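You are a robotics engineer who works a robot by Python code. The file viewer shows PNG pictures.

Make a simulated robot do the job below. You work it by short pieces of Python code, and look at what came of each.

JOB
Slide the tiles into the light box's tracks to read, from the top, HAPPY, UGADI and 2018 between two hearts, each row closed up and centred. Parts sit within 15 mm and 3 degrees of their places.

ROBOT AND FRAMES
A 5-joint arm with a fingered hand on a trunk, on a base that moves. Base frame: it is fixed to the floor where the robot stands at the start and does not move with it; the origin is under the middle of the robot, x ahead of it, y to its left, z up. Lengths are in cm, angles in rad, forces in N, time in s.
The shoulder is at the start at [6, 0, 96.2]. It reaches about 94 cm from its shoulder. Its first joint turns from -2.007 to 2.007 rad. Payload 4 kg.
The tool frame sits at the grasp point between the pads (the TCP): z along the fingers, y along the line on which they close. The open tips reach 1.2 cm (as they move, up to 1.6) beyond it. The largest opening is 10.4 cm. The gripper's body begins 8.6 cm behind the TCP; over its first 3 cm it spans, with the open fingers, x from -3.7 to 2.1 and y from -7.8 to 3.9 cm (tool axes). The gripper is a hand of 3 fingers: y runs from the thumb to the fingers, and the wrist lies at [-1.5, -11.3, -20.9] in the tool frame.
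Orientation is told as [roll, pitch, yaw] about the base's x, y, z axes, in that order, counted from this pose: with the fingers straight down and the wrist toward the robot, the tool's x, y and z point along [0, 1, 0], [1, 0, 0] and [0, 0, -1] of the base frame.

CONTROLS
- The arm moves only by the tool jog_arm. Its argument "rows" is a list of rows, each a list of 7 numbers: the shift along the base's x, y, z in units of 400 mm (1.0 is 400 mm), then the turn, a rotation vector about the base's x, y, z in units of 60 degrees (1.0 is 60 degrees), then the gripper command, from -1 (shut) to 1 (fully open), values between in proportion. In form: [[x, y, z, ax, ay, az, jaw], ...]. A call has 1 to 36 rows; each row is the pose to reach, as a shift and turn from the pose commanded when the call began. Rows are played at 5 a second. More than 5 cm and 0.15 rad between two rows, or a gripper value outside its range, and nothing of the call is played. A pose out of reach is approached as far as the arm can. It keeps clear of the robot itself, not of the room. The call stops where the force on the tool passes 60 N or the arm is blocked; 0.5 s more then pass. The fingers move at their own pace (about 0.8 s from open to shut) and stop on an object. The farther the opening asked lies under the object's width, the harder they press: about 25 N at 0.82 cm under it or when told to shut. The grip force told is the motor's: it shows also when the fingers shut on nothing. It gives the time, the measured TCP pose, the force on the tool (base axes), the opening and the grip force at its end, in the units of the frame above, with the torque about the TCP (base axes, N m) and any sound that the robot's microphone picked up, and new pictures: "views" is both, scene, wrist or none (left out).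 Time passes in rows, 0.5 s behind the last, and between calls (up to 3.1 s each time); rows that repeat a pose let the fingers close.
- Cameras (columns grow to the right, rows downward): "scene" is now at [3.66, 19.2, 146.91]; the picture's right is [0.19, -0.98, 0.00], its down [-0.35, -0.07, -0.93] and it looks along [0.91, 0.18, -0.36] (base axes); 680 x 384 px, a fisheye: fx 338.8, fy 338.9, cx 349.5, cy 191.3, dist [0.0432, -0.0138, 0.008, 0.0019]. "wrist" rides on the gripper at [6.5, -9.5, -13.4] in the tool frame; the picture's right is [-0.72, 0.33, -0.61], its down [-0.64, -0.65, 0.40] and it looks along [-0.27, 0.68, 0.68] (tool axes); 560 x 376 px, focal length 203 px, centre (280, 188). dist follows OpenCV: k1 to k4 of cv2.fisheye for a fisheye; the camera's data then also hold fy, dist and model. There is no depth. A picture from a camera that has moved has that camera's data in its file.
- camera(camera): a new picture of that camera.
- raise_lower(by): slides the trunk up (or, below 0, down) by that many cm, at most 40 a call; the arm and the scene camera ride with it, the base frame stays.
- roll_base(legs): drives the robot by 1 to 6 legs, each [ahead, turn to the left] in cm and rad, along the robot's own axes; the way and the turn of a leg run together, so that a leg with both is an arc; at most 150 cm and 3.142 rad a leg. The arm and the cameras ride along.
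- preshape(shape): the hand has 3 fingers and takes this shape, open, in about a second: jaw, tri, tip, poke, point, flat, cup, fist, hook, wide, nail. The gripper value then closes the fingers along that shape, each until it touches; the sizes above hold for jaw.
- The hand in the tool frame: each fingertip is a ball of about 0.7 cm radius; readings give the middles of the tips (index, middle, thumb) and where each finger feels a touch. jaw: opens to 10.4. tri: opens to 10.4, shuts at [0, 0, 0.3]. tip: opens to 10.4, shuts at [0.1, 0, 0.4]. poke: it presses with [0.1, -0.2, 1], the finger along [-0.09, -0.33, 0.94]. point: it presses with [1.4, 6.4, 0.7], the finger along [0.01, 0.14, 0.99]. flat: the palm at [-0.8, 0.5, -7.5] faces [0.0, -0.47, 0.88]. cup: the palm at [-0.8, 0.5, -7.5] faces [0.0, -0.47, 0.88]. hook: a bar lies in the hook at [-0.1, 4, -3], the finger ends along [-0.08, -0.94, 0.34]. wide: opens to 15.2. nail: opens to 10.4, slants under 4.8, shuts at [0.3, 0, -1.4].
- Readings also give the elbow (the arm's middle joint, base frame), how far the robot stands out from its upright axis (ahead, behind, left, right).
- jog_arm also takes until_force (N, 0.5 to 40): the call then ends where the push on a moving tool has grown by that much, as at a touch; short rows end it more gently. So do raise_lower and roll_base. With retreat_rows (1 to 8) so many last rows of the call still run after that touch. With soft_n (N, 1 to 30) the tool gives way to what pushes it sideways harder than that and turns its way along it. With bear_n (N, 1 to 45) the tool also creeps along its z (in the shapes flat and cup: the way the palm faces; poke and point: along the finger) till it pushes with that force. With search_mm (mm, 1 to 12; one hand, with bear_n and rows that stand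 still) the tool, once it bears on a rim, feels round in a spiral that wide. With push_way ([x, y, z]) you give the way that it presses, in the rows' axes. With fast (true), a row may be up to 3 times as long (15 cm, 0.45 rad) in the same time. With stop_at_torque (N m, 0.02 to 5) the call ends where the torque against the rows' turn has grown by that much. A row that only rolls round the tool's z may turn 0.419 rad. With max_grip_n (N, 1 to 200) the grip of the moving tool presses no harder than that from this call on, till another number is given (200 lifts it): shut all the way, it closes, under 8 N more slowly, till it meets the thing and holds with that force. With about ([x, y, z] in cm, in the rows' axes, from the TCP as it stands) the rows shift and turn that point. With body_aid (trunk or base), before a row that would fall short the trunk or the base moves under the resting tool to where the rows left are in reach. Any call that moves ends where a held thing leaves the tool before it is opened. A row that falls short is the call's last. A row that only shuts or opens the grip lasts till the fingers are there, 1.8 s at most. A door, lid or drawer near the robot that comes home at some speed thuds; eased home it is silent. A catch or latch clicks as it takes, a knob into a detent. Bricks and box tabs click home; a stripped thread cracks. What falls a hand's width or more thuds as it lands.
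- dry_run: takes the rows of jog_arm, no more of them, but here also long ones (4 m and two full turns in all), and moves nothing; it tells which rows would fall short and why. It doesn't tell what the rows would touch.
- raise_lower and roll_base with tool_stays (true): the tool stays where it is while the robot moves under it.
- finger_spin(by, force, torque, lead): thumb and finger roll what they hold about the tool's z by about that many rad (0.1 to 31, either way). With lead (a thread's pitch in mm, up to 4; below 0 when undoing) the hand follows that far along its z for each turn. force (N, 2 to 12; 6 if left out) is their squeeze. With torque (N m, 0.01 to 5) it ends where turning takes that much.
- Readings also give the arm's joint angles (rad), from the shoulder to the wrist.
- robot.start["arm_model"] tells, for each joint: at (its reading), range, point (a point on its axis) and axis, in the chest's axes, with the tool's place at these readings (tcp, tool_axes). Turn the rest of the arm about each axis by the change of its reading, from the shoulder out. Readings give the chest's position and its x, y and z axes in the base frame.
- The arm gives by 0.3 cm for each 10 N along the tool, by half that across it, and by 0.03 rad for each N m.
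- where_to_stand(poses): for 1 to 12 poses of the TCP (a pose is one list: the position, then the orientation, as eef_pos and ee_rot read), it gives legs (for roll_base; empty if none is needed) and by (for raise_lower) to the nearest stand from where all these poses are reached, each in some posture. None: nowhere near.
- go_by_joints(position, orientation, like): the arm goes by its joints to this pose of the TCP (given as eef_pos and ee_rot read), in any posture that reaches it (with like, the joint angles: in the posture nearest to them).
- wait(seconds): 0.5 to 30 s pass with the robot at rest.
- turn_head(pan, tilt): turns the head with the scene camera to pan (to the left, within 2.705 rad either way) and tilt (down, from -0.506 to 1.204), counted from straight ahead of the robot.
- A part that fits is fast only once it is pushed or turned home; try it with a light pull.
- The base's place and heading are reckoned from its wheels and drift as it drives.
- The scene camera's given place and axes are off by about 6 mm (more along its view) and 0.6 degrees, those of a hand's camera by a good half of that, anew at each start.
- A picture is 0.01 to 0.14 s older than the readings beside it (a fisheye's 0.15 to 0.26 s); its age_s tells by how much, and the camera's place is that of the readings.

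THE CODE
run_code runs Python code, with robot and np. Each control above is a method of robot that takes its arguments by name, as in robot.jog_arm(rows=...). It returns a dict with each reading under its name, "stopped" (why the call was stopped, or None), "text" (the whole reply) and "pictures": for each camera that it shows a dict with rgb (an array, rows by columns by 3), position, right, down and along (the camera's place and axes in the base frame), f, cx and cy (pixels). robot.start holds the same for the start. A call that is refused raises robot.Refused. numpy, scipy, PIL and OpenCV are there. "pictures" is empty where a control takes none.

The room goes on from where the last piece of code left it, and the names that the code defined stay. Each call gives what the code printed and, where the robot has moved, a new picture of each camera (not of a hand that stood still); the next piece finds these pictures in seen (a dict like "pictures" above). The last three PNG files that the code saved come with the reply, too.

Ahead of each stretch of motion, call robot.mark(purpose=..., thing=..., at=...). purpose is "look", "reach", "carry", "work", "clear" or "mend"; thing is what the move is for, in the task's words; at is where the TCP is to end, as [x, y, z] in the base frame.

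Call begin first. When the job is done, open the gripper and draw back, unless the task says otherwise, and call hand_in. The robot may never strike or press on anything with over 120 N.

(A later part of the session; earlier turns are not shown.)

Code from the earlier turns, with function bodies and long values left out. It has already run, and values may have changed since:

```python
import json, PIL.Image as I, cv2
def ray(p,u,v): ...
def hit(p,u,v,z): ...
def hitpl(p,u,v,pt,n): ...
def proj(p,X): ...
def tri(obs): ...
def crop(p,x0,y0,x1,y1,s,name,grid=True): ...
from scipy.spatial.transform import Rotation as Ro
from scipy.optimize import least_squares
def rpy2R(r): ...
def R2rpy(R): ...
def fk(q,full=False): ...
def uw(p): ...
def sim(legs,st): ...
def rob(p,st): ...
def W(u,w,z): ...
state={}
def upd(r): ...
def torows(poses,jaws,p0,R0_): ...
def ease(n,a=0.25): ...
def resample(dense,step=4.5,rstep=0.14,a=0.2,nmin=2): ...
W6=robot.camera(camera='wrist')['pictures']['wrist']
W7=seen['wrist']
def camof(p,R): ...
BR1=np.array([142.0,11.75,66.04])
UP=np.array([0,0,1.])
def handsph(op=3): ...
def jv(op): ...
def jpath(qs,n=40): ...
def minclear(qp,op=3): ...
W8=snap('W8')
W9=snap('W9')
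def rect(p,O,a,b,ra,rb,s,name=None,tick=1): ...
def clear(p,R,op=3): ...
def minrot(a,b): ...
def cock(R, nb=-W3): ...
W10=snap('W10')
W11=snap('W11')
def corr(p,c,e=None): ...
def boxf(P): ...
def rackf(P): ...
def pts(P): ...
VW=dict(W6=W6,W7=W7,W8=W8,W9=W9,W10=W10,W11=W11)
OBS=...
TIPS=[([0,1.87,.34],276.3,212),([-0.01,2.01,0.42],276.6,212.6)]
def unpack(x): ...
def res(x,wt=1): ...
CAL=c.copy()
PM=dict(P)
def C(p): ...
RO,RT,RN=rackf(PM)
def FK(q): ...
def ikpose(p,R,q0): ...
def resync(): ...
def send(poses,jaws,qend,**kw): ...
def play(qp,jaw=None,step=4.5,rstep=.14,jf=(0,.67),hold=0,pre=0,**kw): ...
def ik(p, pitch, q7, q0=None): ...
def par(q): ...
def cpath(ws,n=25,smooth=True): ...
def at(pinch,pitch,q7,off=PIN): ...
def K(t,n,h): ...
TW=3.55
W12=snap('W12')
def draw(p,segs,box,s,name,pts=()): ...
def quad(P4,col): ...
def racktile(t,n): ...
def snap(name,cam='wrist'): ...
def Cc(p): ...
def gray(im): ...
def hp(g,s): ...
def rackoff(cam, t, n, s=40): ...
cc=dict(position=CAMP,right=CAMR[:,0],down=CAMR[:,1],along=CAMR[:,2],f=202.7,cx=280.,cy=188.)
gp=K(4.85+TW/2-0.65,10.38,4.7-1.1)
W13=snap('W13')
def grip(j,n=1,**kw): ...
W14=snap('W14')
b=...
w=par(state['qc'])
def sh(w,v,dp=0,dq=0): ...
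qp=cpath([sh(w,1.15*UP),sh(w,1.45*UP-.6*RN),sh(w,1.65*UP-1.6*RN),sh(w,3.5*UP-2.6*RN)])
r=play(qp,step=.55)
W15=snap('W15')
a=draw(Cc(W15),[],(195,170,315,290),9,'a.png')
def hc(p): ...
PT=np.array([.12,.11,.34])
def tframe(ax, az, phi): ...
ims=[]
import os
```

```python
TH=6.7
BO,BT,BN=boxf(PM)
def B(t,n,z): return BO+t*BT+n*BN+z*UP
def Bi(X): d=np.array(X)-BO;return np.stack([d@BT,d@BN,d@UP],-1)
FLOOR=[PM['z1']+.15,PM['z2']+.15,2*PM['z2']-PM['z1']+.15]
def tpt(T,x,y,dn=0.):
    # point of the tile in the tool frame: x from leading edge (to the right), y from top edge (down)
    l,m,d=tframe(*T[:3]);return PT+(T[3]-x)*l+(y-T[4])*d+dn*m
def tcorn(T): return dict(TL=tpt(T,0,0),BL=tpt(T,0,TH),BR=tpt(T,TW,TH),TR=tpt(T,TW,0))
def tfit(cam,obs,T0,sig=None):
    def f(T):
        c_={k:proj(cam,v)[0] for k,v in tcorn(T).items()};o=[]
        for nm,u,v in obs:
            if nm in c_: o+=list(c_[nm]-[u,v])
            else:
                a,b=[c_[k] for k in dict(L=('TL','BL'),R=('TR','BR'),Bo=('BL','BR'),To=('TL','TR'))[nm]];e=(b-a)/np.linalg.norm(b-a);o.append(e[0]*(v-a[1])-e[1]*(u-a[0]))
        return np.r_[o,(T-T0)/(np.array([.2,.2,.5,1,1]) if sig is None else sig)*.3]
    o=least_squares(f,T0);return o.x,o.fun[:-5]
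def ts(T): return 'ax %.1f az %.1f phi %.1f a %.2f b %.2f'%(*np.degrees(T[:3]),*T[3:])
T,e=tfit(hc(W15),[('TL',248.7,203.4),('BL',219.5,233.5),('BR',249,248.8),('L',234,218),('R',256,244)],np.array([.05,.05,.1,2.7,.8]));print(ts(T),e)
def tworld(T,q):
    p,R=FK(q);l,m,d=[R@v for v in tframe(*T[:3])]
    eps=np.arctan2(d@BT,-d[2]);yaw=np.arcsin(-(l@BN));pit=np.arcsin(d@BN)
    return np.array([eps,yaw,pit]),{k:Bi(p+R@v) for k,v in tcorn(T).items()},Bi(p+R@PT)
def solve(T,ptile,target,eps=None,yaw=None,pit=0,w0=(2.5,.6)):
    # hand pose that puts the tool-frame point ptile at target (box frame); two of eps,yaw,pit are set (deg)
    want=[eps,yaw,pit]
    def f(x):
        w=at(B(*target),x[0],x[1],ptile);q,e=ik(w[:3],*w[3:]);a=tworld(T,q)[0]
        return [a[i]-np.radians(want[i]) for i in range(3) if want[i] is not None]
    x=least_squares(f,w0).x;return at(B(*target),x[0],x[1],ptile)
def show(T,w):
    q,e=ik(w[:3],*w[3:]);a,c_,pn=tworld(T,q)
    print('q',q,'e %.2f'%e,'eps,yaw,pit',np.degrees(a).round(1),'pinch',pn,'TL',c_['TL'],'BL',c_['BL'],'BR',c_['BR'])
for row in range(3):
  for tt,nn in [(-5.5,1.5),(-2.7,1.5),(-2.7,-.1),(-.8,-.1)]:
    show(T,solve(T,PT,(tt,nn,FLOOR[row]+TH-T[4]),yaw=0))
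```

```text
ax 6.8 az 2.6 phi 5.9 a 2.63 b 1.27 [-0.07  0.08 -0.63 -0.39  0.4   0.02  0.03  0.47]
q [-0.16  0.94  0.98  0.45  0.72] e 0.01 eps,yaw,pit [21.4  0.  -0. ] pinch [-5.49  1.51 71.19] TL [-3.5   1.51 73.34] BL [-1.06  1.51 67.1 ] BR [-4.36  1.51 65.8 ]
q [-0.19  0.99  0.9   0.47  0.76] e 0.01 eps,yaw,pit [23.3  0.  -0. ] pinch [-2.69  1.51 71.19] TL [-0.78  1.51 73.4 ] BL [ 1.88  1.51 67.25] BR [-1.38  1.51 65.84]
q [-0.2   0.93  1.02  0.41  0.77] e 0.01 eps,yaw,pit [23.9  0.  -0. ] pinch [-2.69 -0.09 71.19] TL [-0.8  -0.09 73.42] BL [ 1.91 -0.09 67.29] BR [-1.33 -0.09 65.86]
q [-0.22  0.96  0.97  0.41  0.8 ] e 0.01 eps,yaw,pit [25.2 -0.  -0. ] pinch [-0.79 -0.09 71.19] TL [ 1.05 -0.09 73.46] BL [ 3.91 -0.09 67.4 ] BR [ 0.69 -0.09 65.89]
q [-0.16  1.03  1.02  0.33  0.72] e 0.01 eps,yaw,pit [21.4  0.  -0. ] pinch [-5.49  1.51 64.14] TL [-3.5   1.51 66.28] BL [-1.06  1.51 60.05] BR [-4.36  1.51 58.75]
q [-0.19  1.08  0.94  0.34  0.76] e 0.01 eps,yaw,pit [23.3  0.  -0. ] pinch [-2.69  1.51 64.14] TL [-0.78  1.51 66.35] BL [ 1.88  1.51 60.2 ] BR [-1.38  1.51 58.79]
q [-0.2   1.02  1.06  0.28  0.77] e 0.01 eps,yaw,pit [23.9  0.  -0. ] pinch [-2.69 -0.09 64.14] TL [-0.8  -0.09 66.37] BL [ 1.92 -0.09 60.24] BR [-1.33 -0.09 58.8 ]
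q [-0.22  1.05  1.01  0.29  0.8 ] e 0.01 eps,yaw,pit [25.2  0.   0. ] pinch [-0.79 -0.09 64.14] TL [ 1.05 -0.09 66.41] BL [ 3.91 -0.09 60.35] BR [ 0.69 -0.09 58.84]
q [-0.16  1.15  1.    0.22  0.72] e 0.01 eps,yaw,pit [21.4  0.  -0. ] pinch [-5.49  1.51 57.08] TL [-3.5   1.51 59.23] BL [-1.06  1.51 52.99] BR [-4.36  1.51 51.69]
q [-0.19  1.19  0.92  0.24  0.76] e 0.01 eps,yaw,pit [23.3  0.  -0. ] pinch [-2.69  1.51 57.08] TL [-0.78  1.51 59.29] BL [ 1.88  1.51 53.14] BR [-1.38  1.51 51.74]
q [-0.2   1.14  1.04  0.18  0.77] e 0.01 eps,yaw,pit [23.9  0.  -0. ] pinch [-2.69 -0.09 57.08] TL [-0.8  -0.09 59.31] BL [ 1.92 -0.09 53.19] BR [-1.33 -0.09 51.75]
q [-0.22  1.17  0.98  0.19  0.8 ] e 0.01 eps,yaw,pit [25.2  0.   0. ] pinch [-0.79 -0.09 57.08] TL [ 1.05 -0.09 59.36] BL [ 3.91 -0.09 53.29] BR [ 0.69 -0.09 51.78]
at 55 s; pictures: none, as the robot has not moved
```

```python
wP=solve(T,tpt(T,0,TH),(-1.0,1.3,FLOOR[0]+.6),yaw=-5);show(T,wP)
w=par(state['qc'])
ws=[np.r_[W(12,28.5,66),3.3,-2.45],np.r_[W(28,28,70),2.9,-0.9],np.r_[wP[:3]-3.5*BT-1.0*BN+0.3*UP,wP[3]+.08,wP[4]-.3],wP]
qp=cpath(ws);print(minclear(qp,0.2))
lo=min(min((FK(q)[0]+FK(q)[1]@v)[2] for v in tcorn(T).values()) for q in qp[15:]);print('lowest tile corner',lo, 'max t',max(tworld(T,q)[1]['BL'][0] for q in qp))
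print(len(resample([FK(q) for q in qp],4.5,.148,a=.12)[0]))
```

```text
q [-0.16  0.93  1.04  0.41  0.83] e 0.01 eps,yaw,pit [25.3 -5.  -0. ] pinch [-5.68  1.08 70.15] TL [-3.85  1.31 72.42] BL [-0.99  1.31 66.36] BR [-4.19  1.   64.85]
{'box': 5.0, 'wall': 2.4, 'table': 2.1, 'idol': 14.6}
lowest tile corner 59.332142476958786 max t -0.9932287615274111
27
at 55 s; pictures: none, as the robot has not moved
```

```python
r=play(qp,max_grip_n=4);print(r['fingertips'])
W16=snap('W16')
def boxsegs(col=(255,0,0)):
    o=[];top=PM['bz']+PM['bh']
    o+=[(B(0,0,PM['bz']),B(0,0,top),col),(B(0,PM['bd'],PM['bz']),B(0,PM['bd'],top),col),(B(0,0,top),B(0,PM['bd'],top),col)]
    for f in FLOOR: o+=[(B(0,-.34,f+.25),B(8,-.34,f+.25),col),(B(0,0,f),B(0,-.22,f),col)]
    return o
def view(p,T=None,box=(190,150,310,290),s=6,name='a.png'):
    cam=Cc(p);a=draw(cam,[],box,s,None);segs=boxsegs()
    if T is not None:
        P_,R=FK(p['qc']);segs+=quad([P_+R@v for v in tcorn(T).values()],(0,255,0))
    b=draw(cam,segs,box,s,None);I.fromarray(np.hstack([a,b])).save(name)
view(W16,T)
crop(W16,205,190,275,260,15,'b.png')
```

```text
32 rows t 61.6 | err [ 0.06 -0.06 -0.  ] [ 2. -0.  1.] F [0.5, 0.7, -0.1] T [0.01, 0.0, 0.01] op 0.0 grip 4.2 chest 81.25 ['touch: [[0.13, 0.12, 0.33], -, [0.07, 0.13, 0.31]]']
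[[0.26, 0.77, 0.45], [-0.93, -0.28, -5.46], [0.04, -0.46, 0.31]]
at 62 s; pictures: scene, wrist, a.png, b.png
```

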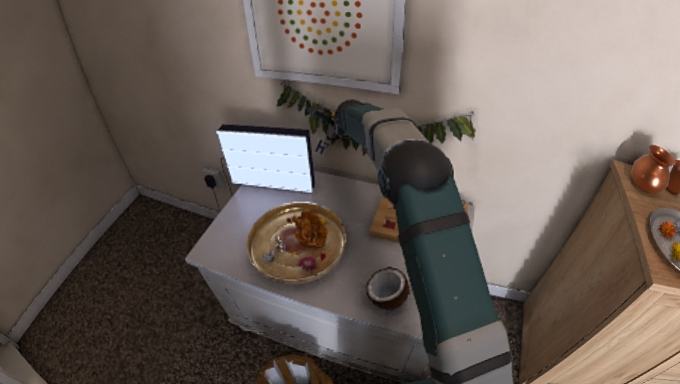

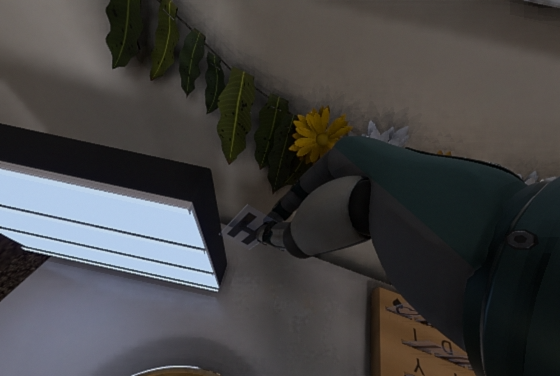

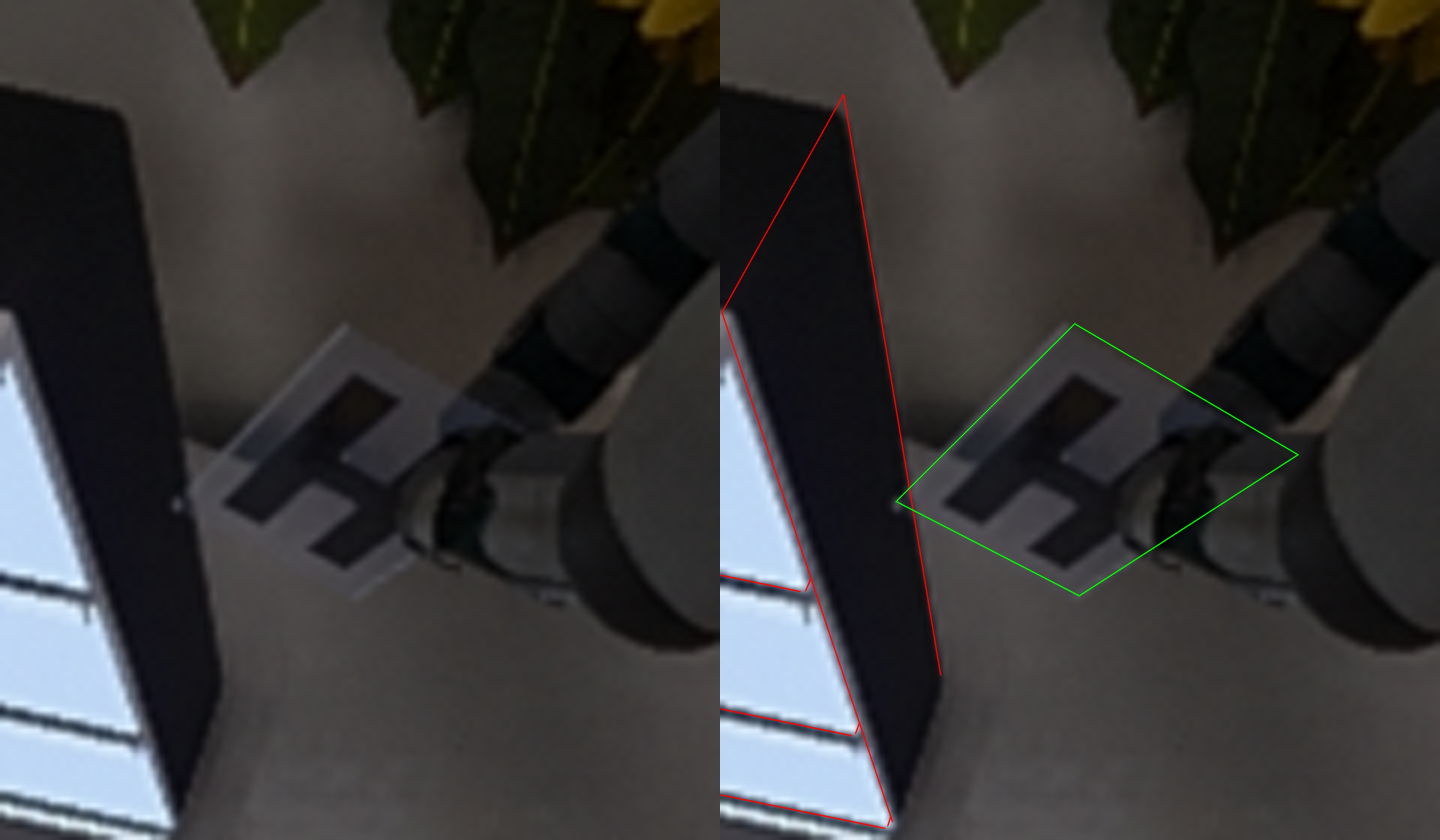

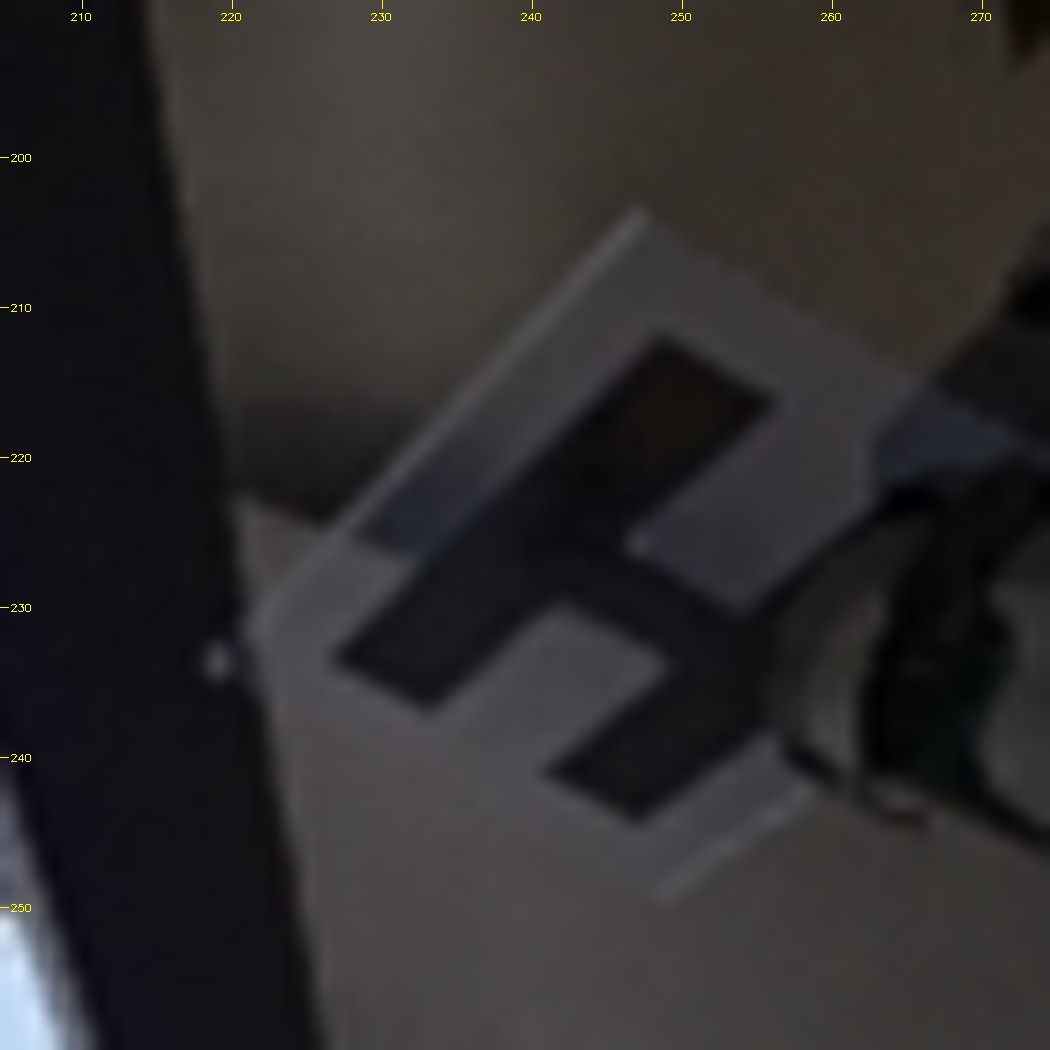

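```python
from scipy.ndimage import map_coordinates
HM=np.zeros((376,560),np.uint8)
cv2.fillPoly(HM,[np.array([(338,130),(300,158),(278,178),(258,200),(240,225),(215,300),(222,326),(290,300),(315,288),(374,252),(410,315),(465,376),(560,376),(560,170),(500,158),(400,138)])],1)
def edgepts(cam,a,b,pol,chan,rng_=3.,step=5,mask=None,thr=6):
    # a->b segment; pol=+1: brighter on the right-hand side of a->b in the picture
    X=a+np.linspace(0,1,200)[:,None]*(b-a);ok=(X-cam['position'])@cam['along']>2;X=X[ok]
    if len(X)<2:return []
    uv=proj(cam,X);ok=(uv[:,0]>6)&(uv[:,0]<553)&(uv[:,1]>6)&(uv[:,1]<369)
    uv=uv[ok]
    if len(uv)<2:return []
    L=np.linalg.norm(uv[-1]-uv[0]);e=(uv[-1]-uv[0])/L;nn=np.array([-e[1],e[0]]);out=[]
    ss=np.arange(-rng_-1,rng_+1.01,.25)
    for d in np.arange(2,L-2,step):
        c_=uv[0]+d*e
        if (HM if mask is None else mask)[int(c_[1]),int(c_[0])]:continue
        P_=c_+ss[:,None,None]*nn+np.arange(-2,2.1,1)[None,:,None]*e
        pr=map_coordinates(chan,[P_[...,1],P_[...,0]],order=1,mode='nearest').mean(1)
        g=(pr[4:]-pr[:-4])*(pol if pol else 1);s2=ss[2:-2]
        if not pol:g=abs(g)
        i=np.argmax(g)
        if g[i]<thr or i<3 or i>len(g)-4:continue
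        wv=np.maximum(g[i-3:i+4]-.4*g[i],0);out.append(c_+nn*(wv@s2[i-3:i+4]/wv.sum()))
    return out
def segs(P):
    O,t,n=boxf(P);B_=lambda a,b,z:O+a*t+b*n+z*UP
    O2,t2,n2=rackf(P);K_=lambda a,b:O2+a*t2+b*n2+P['rz']*UP
    top=P['bz']+P['bh'];bw=P['bw'];S={}
    for i,z in enumerate([P['z1'],P['z2'],2*P['z2']-P['z1']]):
        S['rail%d'%i]=(B_(bw-.5,-.34,z+.4),B_(.4,-.34,z+.4),1)
    S['toplip']=(B_(bw-.5,-.34,top+P['tl']),B_(.4,-.34,top+P['tl']),1)
    S['topk']=(B_(bw-.5,P['pt'],top),B_(.4,P['pt'],top),1)
    S['topb']=(B_(bw-1,P['bd'],top),B_(1,P['bd'],top),-1)
    S['back']=(B_(0,P['bd'],top-1),B_(0,P['bd'],P['bz']+1),-1)
    S['sidek']=(B_(0,P['pt'],top-1),B_(0,P['pt'],P['bz']+1),1)
    for i,z in enumerate([P['z1'],P['z2'],2*P['z2']-P['z1']]):
        S['face%d'%i]=(B_(0,0,z+5.5),B_(0,0,z+1.5),1)
        S['left%d'%i]=(B_(bw,0,z+5.5),B_(bw,0,z+1.8),-1)
    S['bot']=(B_(bw-.5,-.34,P['bz']+P['bl']),B_(.4,-.34,P['bz']+P['bl']),-1)
    S['sbot']=(B_(0,P['bd']-.4,P['bz']),B_(0,.6,P['bz']),1)
    c4=[K_(0,0),K_(0,P['rd']),K_(P['rw'],P['rd']),K_(P['rw'],0)]
    for i in range(4):
        a,b=c4[i],c4[(i+1)%4];S['r%d'%i]=(a+.02*(b-a),b-.02*(b-a),0)
    return S
def posest(p):
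    # camera as given, averaged with the one that follows from the tool reading
    if 'tp' not in p:return p
    q=camof(p['tp'],p['tR']);o=dict(p);o['position']=(p['position']+q['position'])/2
    M=Ro.from_matrix([np.stack([x[k] for k in('right','down','along')],1) for x in(p,q)]).mean().as_matrix();o['right'],o['down'],o['along']=M.T;return o
def collect(p,cam,P,rng_):
    g=gray(p['rgb']);ch=p['rgb'].astype(np.float32);ch=(ch[...,0]-ch[...,2])/(ch.sum(2)+30)*400;out=[]
    cb=Bi(cam['position']);O2,t2,n2=rackf(P);ct,cn=(cam['position']-O2)@t2,(cam['position']-O2)@n2
    m=HM.copy()
    if p.get('tile'):cv2.fillPoly(m,[np.array([(252,195),(205,215),(205,245),(250,260),(290,230)])],1)
    for k,(a,b,pol) in segs(P).items():
        if k[0]=='r' and k[1]!='a':
            i=int(k[1]);vis=[ct>1,cn<P['rd']-1,ct<P['rw']-1,cn>1][i]
            if not vis or (i==1 and cn<12) :continue
            pts_=edgepts(cam,a,b,0,ch,rng_,mask=m,thr=12)
        else:
            if cb[1]>-2:continue
            if k in('back','sidek','sbot','face0','face1','face2') and cb[0]>-1.5:continue
            if k in('toplip','topk','topb') and cb[2]<76:continue
            pts_=edgepts(cam,a,b,pol,g,rng_ if k not in('sidek','topk','toplip') else min(rng_,2.),mask=m)
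        if len(pts_)>2:out.append((k,np.array(pts_)))
    return out
def linres(cam,a,b,uv):
    nrm=np.cross(a-cam['position'],b-cam['position']);l=np.array([nrm@cam['right'],nrm@cam['down'],nrm@cam['along']]);l/=np.hypot(l[0],l[1])
    return (uv[:,0]-280)*l[0]+(uv[:,1]-188)*l[1]+202.7*l[2]
W15['tile']=W16['tile']=True
PM.update(tl=0.,pt=.27,bl=0.05)
def bundle(views,P0,c0,rounds=(3.5,2.5,2)):
    keys=list(P0);e0=np.zeros((len(views),6));x=np.r_[c0,[P0[k] for k in keys],e0.ravel()];x0=x.copy();base=[posest(p) for p in views]
    un=lambda x:(x[:6],dict(zip(keys,x[6:6+len(keys)])),x[6+len(keys):].reshape(-1,6))
    idx={id(p):i for i,p in enumerate(views)}
    for rg in rounds:
        c,P,e=un(x);D=[collect(p,corr(b,c,e[i]),P,rg) for i,(p,b) in enumerate(zip(views,base))]
        def f(x,det=False):
            c,P,e=un(x);S=segs(P);X=pts(P);out=[];cams=[corr(b,c,e[i]) for i,b in enumerate(base)];dd=[]
            for i,d in enumerate(D):
                for k,uv in d:
                    rr=linres(cams[i],S[k][0],S[k][1],uv);out.append(rr/(.25*np.sqrt(len(uv)/2)));dd.append((views[i].get('name',i),k,len(uv),round(float(np.median(rr)),2)))
            if det:return dd
            out+=[(proj(cams[idx[id(VW[v])]],X[n])[0]-[a,b])/.8 for v,n,a,b in OBS if n[0] in 'sFBp' and n not in('BRf','BLf','BRb')]
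            out+=[(proj(corr(cc,c),t)[0]-[a,b])/1.0 for t,a,b in TIPS]
            out+=[c/np.r_[[.4]*3,[.007]*3],(e/np.r_[[.07]*3,[.0015]*3]).ravel(),(x-x0)[6:6+len(keys)]/2]
            return np.concatenate(out)
        o=least_squares(f,x,loss='soft_l1',max_nfev=25);x=o.x
    return un(x),f(x,True),o
vs=[W6,W7,W8,W9,W10,W11,W12,W13,W15,W16]
(c,P,e),dd,o=bundle(vs,PM,CAL)
print('cost',o.cost,'cam',c[:3],np.degrees(c[3:]));print({k:round(float(v),3) for k,v in P.items()});print(e*[1,1,1,1000,1000,1000]);print([d for d in dd if abs(d[3])>.3])
print(np.sqrt(np.diag(np.linalg.inv(o.jac.T@o.jac)))[:16].round(3))
```

```text
cost 149.87929314453726 cam [0.4  0.11 0.52] [ 0.31 -0.36 -0.15]
{'bx': 142.27, 'by': 11.418, 'bz': 51.34, 'ba': 0.941, 'bw': 29.818, 'bd': 3.811, 'bh': 21.68, 'z1': 65.584, 'z2': 58.467, 'z3': 51.8, 'rx': 98.48, 'ry': -15.944, 'rz': 53.626, 'ra': 0.79, 'rw': 26.887, 'rd': 19.978, 'p0': 4.094, 'p1': 14.709, 'p2': 0.516, 'p3': 7.277, 'cx': 1.223, 'cy': 44.696, 'tl': 0.013, 'pt': 0.254, 'bl': -0.497}
[[ 0.05  0.04 -0.06 -0.9   0.05  0.58]
 [ 0.03  0.01  0.04 -0.89  0.89 -0.1 ]
 [-0.01  0.03  0.04  0.74 -0.49 -0.67]
 [-0.02 -0.05 -0.05 -0.1  -0.51 -0.46]
 [ 0.01 -0.02  0.02 -0.9  -0.22  0.85]
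 [ 0.01  0.05  0.01 -0.1  -0.07 -0.21]
 [-0.03 -0.01  0.04  0.32 -0.19  0.4 ]
 [ 0.   -0.01  0.    0.01  0.04  0.33]
 [ 0.01 -0.02  0.    0.32  0.24  0.2 ]
 [-0.03  0.   -0.05  2.11  0.06 -1.19]]
[(0, 'toplip', 25, -0.59), (0, 'topk', 25, 1.23), (1, 'toplip', 19, -0.64), (1, 'topk', 19, 0.88), (1, 'back', 16, 0.35), (1, 'face0', 4, -0.38), (1, 'bot', 23, -0.39), ('W8', 'topk', 30, -0.43), ('W8', 'sidek', 22, 1.06), ('W8', 'face1', 4, -0.44), ('W9', 'rail2', 41, -0.34), ('W9', 'bot', 42, 0.58), ('W10', 'sidek', 24, 1.23), ('W10', 'face2', 4, -0.34), ('W16', 'toplip', 35, 0.36), ('W16', 'topk', 36, -0.33), ('W16', 'sidek', 8, 1.15), ('W16', 'bot', 38, 0.37)]
[0.06 0.06 0.16 0.   0.   0.   0.1  0.08 0.22 0.   0.12 0.02 0.16 0.15 0.16 2.  ]
at 62 s; pictures: none, as the robot has not moved
```

```python
_collect=collect
def collect(p,cam,P,rng_):
    return [(k,v) for k,v in _collect(p,cam,P,rng_) if k not in('topk','sbot') and (k!='sidek' or p.get('name')=='W9')]
P0=dict(P);P0['bz']=P['bz']+P['bl'];P0['bh']=P['bh']-P['bl'];P0['bl']=0.
(c,P,e),dd,o=bundle(vs,P0,c)
print('cost',o.cost,'cam',c[:3],np.degrees(c[3:]));print({k:round(float(v),3) for k,v in P.items()});print(e*[1,1,1,1000,1000,1000]);print([d for d in dd if abs(d[3])>.25])
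print(np.sqrt(np.diag(np.linalg.inv(o.jac.T@o.jac)))[:16].round(3))
CALold=CAL.copy();PMold=dict(PM);REF11=C(W11)
CAL=c.copy();PM=dict(P);BO,BT,BN=boxf(PM);FLOOR=[PM['z1']+.15,PM['z2']+.15,2*PM['z2']-PM['z1']+.15];print(FLOOR)
for i in (2,3,4,5,6,7,8,9):
    p=vs[i];cam=corr(posest(p),c,e[i]);M=np.stack([cam[k] for k in('right','down','along')],1)
    c0=corr(cc,c);M0=np.stack([c0[k] for k in('right','down','along')],1);R=M@M0.T;tp=cam['position']-R@c0['position']
    print(p['name'],'vision-eef',tp-p['tp'],'vision-cmd',(tp-FK(p['qc'])[0]) if 'qc' in p else '')
```

```text
cost 60.46562709719841 cam [0.37 0.07 0.54] [ 0.25 -0.33 -0.12]
{'bx': 142.294, 'by': 11.4, 'bz': 51.32, 'ba': 0.941, 'bw': 29.843, 'bd': 3.811, 'bh': 21.694, 'z1': 65.569, 'z2': 58.434, 'z3': 51.8, 'rx': 98.457, 'ry': -15.929, 'rz': 53.594, 'ra': 0.789, 'rw': 26.91, 'rd': 19.983, 'p0': 4.096, 'p1': 14.724, 'p2': 0.507, 'p3': 7.274, 'cx': 1.223, 'cy': 44.696, 'tl': 0.03, 'pt': 0.276, 'bl': -0.534}
[[ 0.01  0.06 -0.04 -0.58  0.41  0.11]
 [ 0.01  0.01  0.05 -0.56  0.83  0.03]
 [-0.01  0.01 -0.   -0.19 -0.45 -0.63]
 [-0.03 -0.04 -0.01 -0.25 -0.34 -0.74]
 [ 0.01 -0.   -0.   -0.13 -0.5   1.38]
 [ 0.01  0.05  0.01 -0.01 -0.05 -0.2 ]
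 [-0.02 -0.01  0.04  0.38 -0.18  0.38]
 [ 0.   -0.01 -0.    0.15 -0.    0.32]
 [ 0.01 -0.02  0.    0.34  0.3   0.3 ]
 [-0.02 -0.02 -0.03  1.16 -0.37 -0.88]]
[(0, 'toplip', 26, -0.31), (1, 'toplip', 19, -0.34), (1, 'back', 16, 0.51), (1, 'bot', 23, -0.41), ('W9', 'rail1', 32, -0.3), ('W9', 'rail2', 41, -0.31), ('W9', 'bot', 42, 0.6), ('W16', 'rail0', 39, -0.32), ('W16', 'bot', 38, 0.41)]
[0.06 0.06 0.15 0.   0.   0.   0.1  0.07 0.22 0.   0.12 0.02 0.16 0.15 0.15 2.  ]
[np.float64(65.71890815542703), np.float64(58.583945910277095), np.float64(51.448983665127166)]
W8 vision-eef [-0.08 -0.01 -0.07] vision-cmd 
W9 vision-eef [ 0.09 -0.04  0.02] vision-cmd 
W10 vision-eef [-0.01 -0.01  0.01] vision-cmd 
W11 vision-eef [0.08 0.   0.06] vision-cmd 
W12 vision-eef [ 0.01 -0.05 -0.09] vision-cmd [-0.12  0.02 -0.14]
W13 vision-eef [-0.05  0.03 -0.01] vision-cmd [-0.16  0.06  0.05]
W15 vision-eef [-0.02 -0.02 -0.07] vision-cmd [ 0.03 -0.07  0.04]
W16 vision-eef [0.1  0.01 0.09] vision-cmd [ 0.16 -0.06  0.09]
at 62 s; pictures: none, as the robot has not moved
```

```python
PM['bz']=PM['bz']+PM['bl'];PM['bh']=PM['bh']-PM['bl'];PM['bl']=0.;ZT=PM['bz']
TK=.12
def vispose(p,verbose=True):
    # hand pose from the box's edges in this picture
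    base=posest(p);e=np.zeros(6)
    for rg in (3,2):
        D=[(k,v) for k,v in collect(p,corr(base,CAL,e),PM,rg) if k[:2] not in('r0','r1','r2','r3')];S=segs(PM)
        def f(e):
            cam=corr(base,CAL,e);return np.concatenate([linres(cam,S[k][0],S[k][1],uv)/(.25*np.sqrt(len(uv)/2)) for k,uv in D]+[e/np.r_[[.07]*3,[.0015]*3]])
        o=least_squares(f,e,loss='soft_l1');e=o.x
    cam=corr(base,CAL,e);M=np.stack([cam[k] for k in('right','down','along')],1);c0=corr(cc,CAL);M0=np.stack([c0[k] for k in('right','down','along')],1)
    R=M@M0.T;tp=cam['position']-R@c0['position'];p['vp']=tp;p['vR']=R;p['cam']=cam
    pc,Rc=FK(p['qc']);d=(tp+R@PT)-(pc+Rc@PT);p['off']=d;p['roff']=Ro.from_matrix(R@Rc.T).as_rotvec()
    if verbose:print('vision-cmd (t,n,z)',np.array([d@BT,d@BN,d[2]]),'rot',(p['roff']*1000).round(0),'edges',len(D),'cost %.1f'%o.cost)
THM=np.zeros((376,560),np.uint8)
cv2.fillPoly(THM,[np.array([(268,212),(259,217),(258,223),(252,229),(252,240),(262,247),(300,262),(330,230),(300,190)])],1)
def tedges(T):
    h=TK/2
    return dict(L=(tpt(T,0,TH-.4,h),tpt(T,0,.2,h),1),To=(tpt(T,.15,0,h),tpt(T,TW-.3,0,h),1),Bo=(tpt(T,TW-.2,TH,-h),tpt(T,.2,TH,-h),1),R=(tpt(T,TW,3,-h),tpt(T,TW,TH-.3,-h),1))
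def outline(p,T0,sig=(.1,.1,.2,.5,.5),rounds=(2.5,1.5,1.5),verbose=True):
    cam=hc(p);im=p['rgb'].astype(np.float32);ch=cv2.GaussianBlur(im[...,2]*1.5-im[...,0]*.5,(0,0),.5);T=np.array(T0)
    for rg in rounds:
        D={k:np.array(edgepts(cam,a,b,pol,ch,rg,step=2.5,mask=THM,thr=1.5)) for k,(a,b,pol) in tedges(T).items()};D={k:v for k,v in D.items() if len(v)}
        def f(T_):
            S=tedges(T_);return np.concatenate([linres(cam,S[k][0],S[k][1],uv)/.3 for k,uv in D.items()]+[(T_-T0)/np.array(sig)])
        o=least_squares(f,T,loss='soft_l1');T=o.x
    S=tedges(T)
    if verbose:print(ts(T),{k:(len(v),round(float(np.median(linres(cam,S[k][0],S[k][1],v))),2),round(float(np.std(linres(cam,S[k][0],S[k][1],v))),2)) for k,v in D.items()})
    return T
def rtile(p,T,s=70):
    l,m,d=tframe(*T[:3]);rect(hc(p),tpt(T,0,0,-TK/2),-l,-d,(-1.5,TW+1),(-TH-1.3,1.3),s,'t.png',1);im=np.array(I.open('t.png'));os.remove('t.png')
    for x in (0,TW):
        for y in (0,TH):cv2.drawMarker(im,(int((x+1.5)*s),int((y+1.3)*s)),(0,255,0),cv2.MARKER_CROSS,14,1)
    return im
def boost(im): return np.clip(255*(im/255.)**.6,0,255).astype(np.uint8)
vispose(W16)
for TW,TH in [(3.5,6.6),(3.5,6.7),(3.6,6.7),(3.55,6.7)]: T16=outline(W16,T)
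I.fromarray(boost(rtile(W16,T16,100))).save('a.png')
```

```text
vision-cmd (t,n,z) [0.05 0.16 0.09] rot [ 0. -2.  1.] edges 8 cost 7.0
ax 5.4 az 2.0 phi 6.7 a 2.78 b 1.23 {'L': (14, -0.03, 0.05), 'To': (7, 0.06, 0.11), 'Bo': (10, 0.05, 0.24), 'R': (2, -0.32, 0.03)}
ax 5.7 az 1.7 phi 6.8 a 2.79 b 1.26 {'L': (14, -0.03, 0.06), 'To': (7, 0.06, 0.09), 'Bo': (11, 0.05, 0.42), 'R': (2, -0.44, 0.06)}
ax 6.3 az 1.7 phi 6.5 a 2.79 b 1.27 {'L': (14, 0.01, 0.06), 'To': (7, 0.01, 0.1), 'Bo': (10, -0.05, 0.32), 'R': (3, 0.13, 0.04)}
ax 5.7 az 1.6 phi 6.7 a 2.79 b 1.26 {'L': (14, -0.0, 0.03), 'To': (7, 0.05, 0.1), 'Bo': (10, 0.02, 0.28), 'R': (2, -0.1, 0.04)}
at 62 s; pictures: a.png
```

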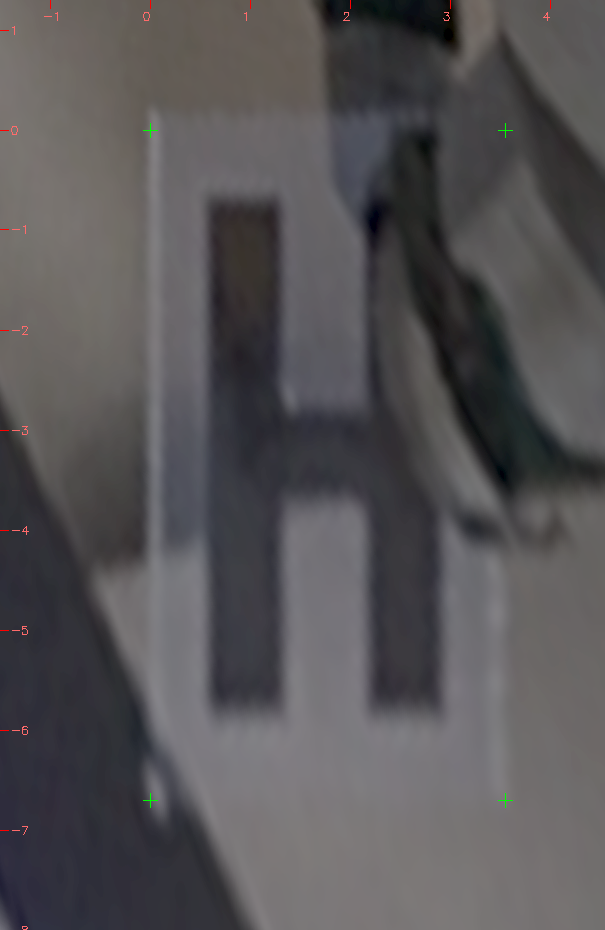

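```python
TW,TH=3.56,6.7
T=outline(W16,T16);OFF=W16['off']
def offb(d): return np.array([d@BT,d@BN,d[2]])
def solveo(T,pt,target,**kw): return solve(T,pt,np.array(target)-offb(OFF),**kw)
def squared(T,row,eps=4.,yaw=-4.):
    # the tile's spin that gives eps and yaw at the track's mouth
    T2=T.copy();T2[2]=np.radians(28)
    for _ in range(3):
        w=solve(T2,tpt(T2,0,TH),(.4,-.1,FLOOR[row]),yaw=yaw);a=tworld(T2,ik(w[:3],*w[3:])[0])[0];T2[2]+=a[0]-np.radians(eps)
    return T2
T2=squared(T,0);print(ts(T2))
w0=par(state['qc']);a,c_,pn=tworld(T,state['qc']);bl=c_['BL'];print(bl+offb(OFF))
Cpt=B(0,bl[1],bl[2])-OFF@BT*BT
ws=[]
for f in np.linspace(0,1,7):
    Ti=T+(T2-T)*f;ws.append(at(Cpt,w0[3],w0[4],tpt(Ti,0,TH)))
show(T2,ws[-1])
robot.mark(purpose='work',thing="square tile H against the light box's side",at=[float(x) for x in ws[-1][:3]])
r=play(cpath(ws,8),step=.5,hold=2)
W17=snap('W17');W17['tile']=True;vispose(W17);print(r['fingertips'])
view(W17,T2)
```

```text
ax 5.6 az 1.5 phi 6.7 a 2.78 b 1.25 {'L': (14, 0.0, 0.03), 'To': (7, -0.01, 0.08), 'Bo': (10, 0.01, 0.31), 'R': (3, -0.03, 0.03)}
ax 5.6 az 1.5 phi 29.2 a 2.78 b 1.25
[-0.91  1.49 66.42]
q [-0.18  0.98  0.9   0.5   0.83] e 0.01 eps,yaw,pit [ 1.8 -3.6 -1.8] pinch [-2.99  1.33 71.69] TL [-0.25  1.54 73.02] BL [-0.04  1.33 66.32] BR [-3.59  1.11 66.22]
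11 rows t 63.9 | err [-0.02 -0.   -0.04] [ 0. -0. -1.] F [-0.5, -0.2, -0.2] T [0.0, 0.04, 0.0] op 0.0 grip 4.1 chest 81.25 ['mean force: [-0.3, 0.09, 0.07]', 'touch: [[0.05, 0.2, 0.32], -, [0.1, 0.03, 0.26]]']
vision-cmd (t,n,z) [-0.1   0.06  0.02] rot [-0.  1. -0.] edges 7 cost 8.1
[[0.26, 0.77, 0.45], [-0.93, -0.28, -5.46], [0.04, -0.46, 0.31]]
at 64 s; pictures: scene, wrist, a.png
```

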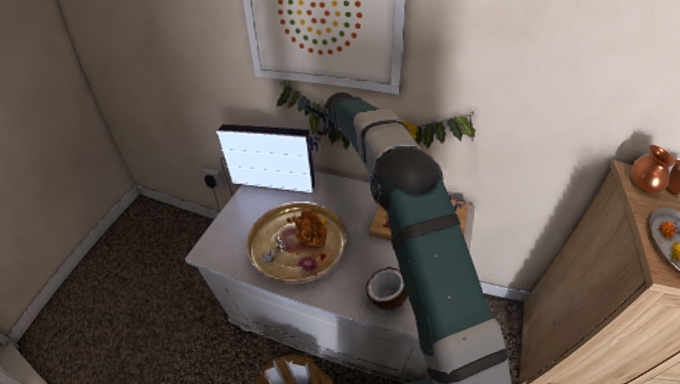

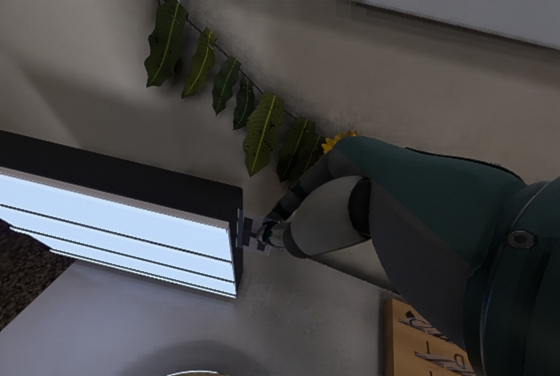

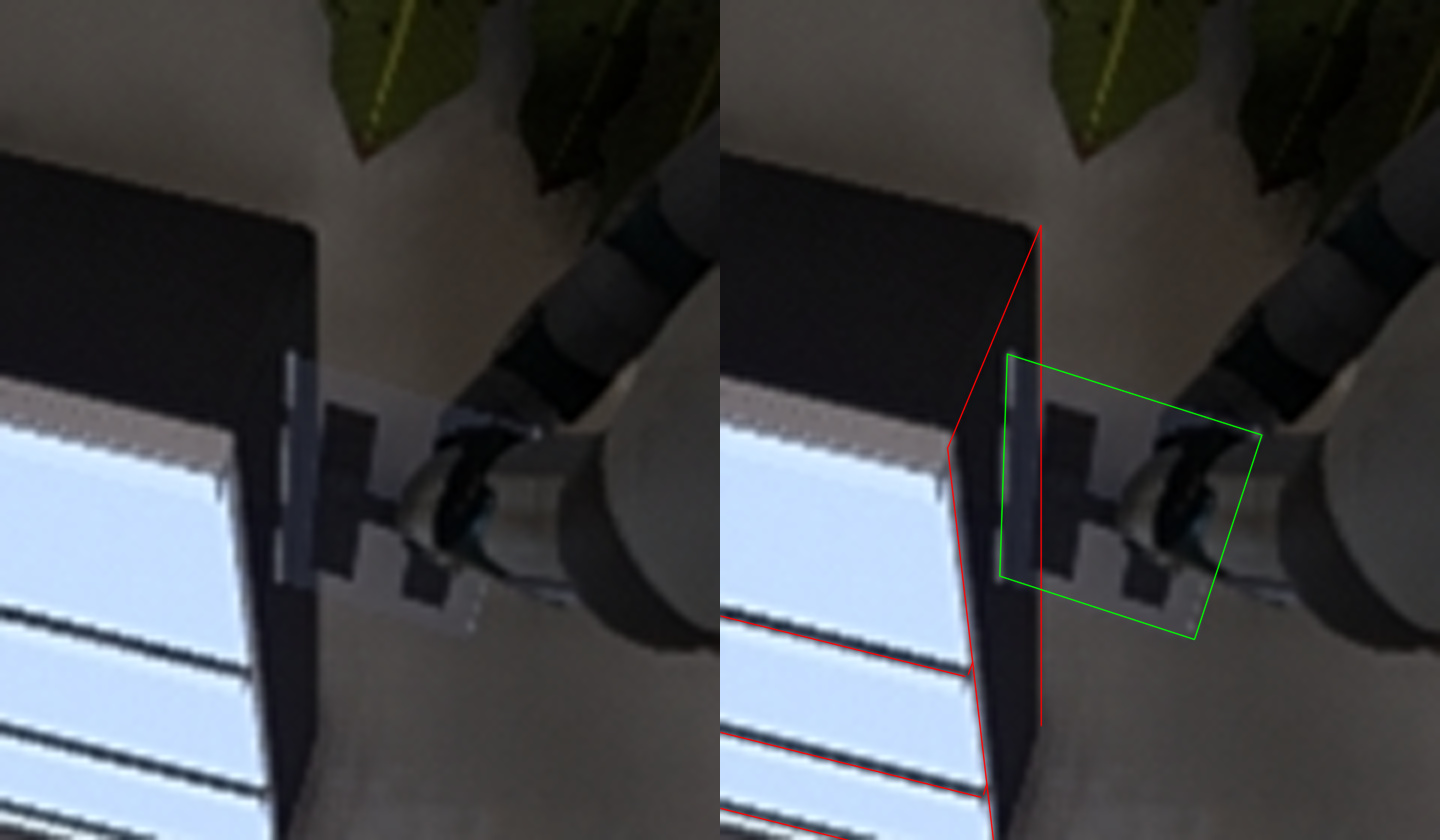

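```python
T17=outline(W17,T2)
OFF=(W16['off']+W17['off'])/2
T=T17
wE=solveo(T,tpt(T,0,TH),(-.45,-.55,FLOOR[0]+.55),yaw=-4);show(T,wE)
w0=par(state['qc'])
robot.mark(purpose='carry',thing='tile H into the top track',at=[float(x) for x in B(-.9,-.1,71.3)])
r=play(cpath([sh(w0,-.45*BT-.3*BN),wE]),step=1.0)
W18=snap('W18');W18['tile']=True;vispose(W18);print(r['fingertips'])
T18=outline(W18,T)
view(W18,T18)
I.fromarray(boost(np.hstack([rtile(W17,T17),rtile(W18,T18)]))).save('b.png')
def vtile(p,T):
    R=p['vR'];l,m,d=[R@v for v in tframe(*T[:3])]
    a=np.degrees([np.arctan2(d@BT,-d[2]),np.arcsin(-(l@BN)),np.arcsin(d@BN)]);c_={k:Bi(p['vp']+R@v) for k,v in tcorn(T).items()}
    print('seen: eps,yaw,pit',a.round(1),'pinch',Bi(p['vp']+R@PT),c_);return a,c_
_=vtile(W17,T17);_=vtile(W18,T18)
```

```text
ax 6.9 az 2.1 phi 28.2 a 2.80 b 1.24 {'L': (12, 0.01, 0.2), 'To': (9, 0.02, 0.08), 'Bo': (11, 0.02, 0.19), 'R': (1, -0.3, 0.0)}
q [-0.19  0.87  1.15  0.32  0.88] e 0.01 eps,yaw,pit [ 6. -4.  0.] pinch [-3.76 -0.85 71.35] TL [-1.12 -0.65 72.87] BL [-0.42 -0.65 66.21] BR [-3.95 -0.9  65.84]
4 rows t 65.2 | err [-0.02 -0.06 -0.07] [1. 2. 1.] F [0.3, -0.2, 0.1] T [0.02, -0.01, 0.0] op 0.0 grip 4.3 chest 81.25 ['touch: [[0.12, 0.21, 0.28], -, [0.13, 0.11, 0.22]]']
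vision-cmd (t,n,z) [-0.09  0.11  0.02] rot [-1.  1.  0.] edges 8 cost 3.7
[[0.26, 0.77, 0.45], [-0.93, -0.28, -5.46], [0.04, -0.46, 0.31]]
ax 6.1 az 1.9 phi 23.1 a 2.82 b 1.24 {'L': (9, -0.05, 0.09), 'To': (9, -0.01, 0.07), 'Bo': (10, -0.01, 0.13), 'R': (1, -0.14, 0.0)}
seen: eps,yaw,pit [ 2.8 -2.2 -1.6] pinch [-3.09  1.39 71.71] {'TL': array([-0.36,  1.53, 73.08]), 'BL': array([-0.03,  1.34, 66.39]), 'BR': array([-3.59,  1.2 , 66.22]), 'TR': array([-3.91,  1.39, 72.91])}
seen: eps,yaw,pit [10.9 -4.8  0.3] pinch [-3.85 -0.74 71.37] {'TL': array([-1.33, -0.51, 73.12]), 'BL': array([-0.06, -0.48, 66.54]), 'BR': array([-3.54, -0.78, 65.86]), 'TR': array([-4.81, -0.81, 72.44])}
at 65 s; pictures: scene, wrist, a.png, b.png
```

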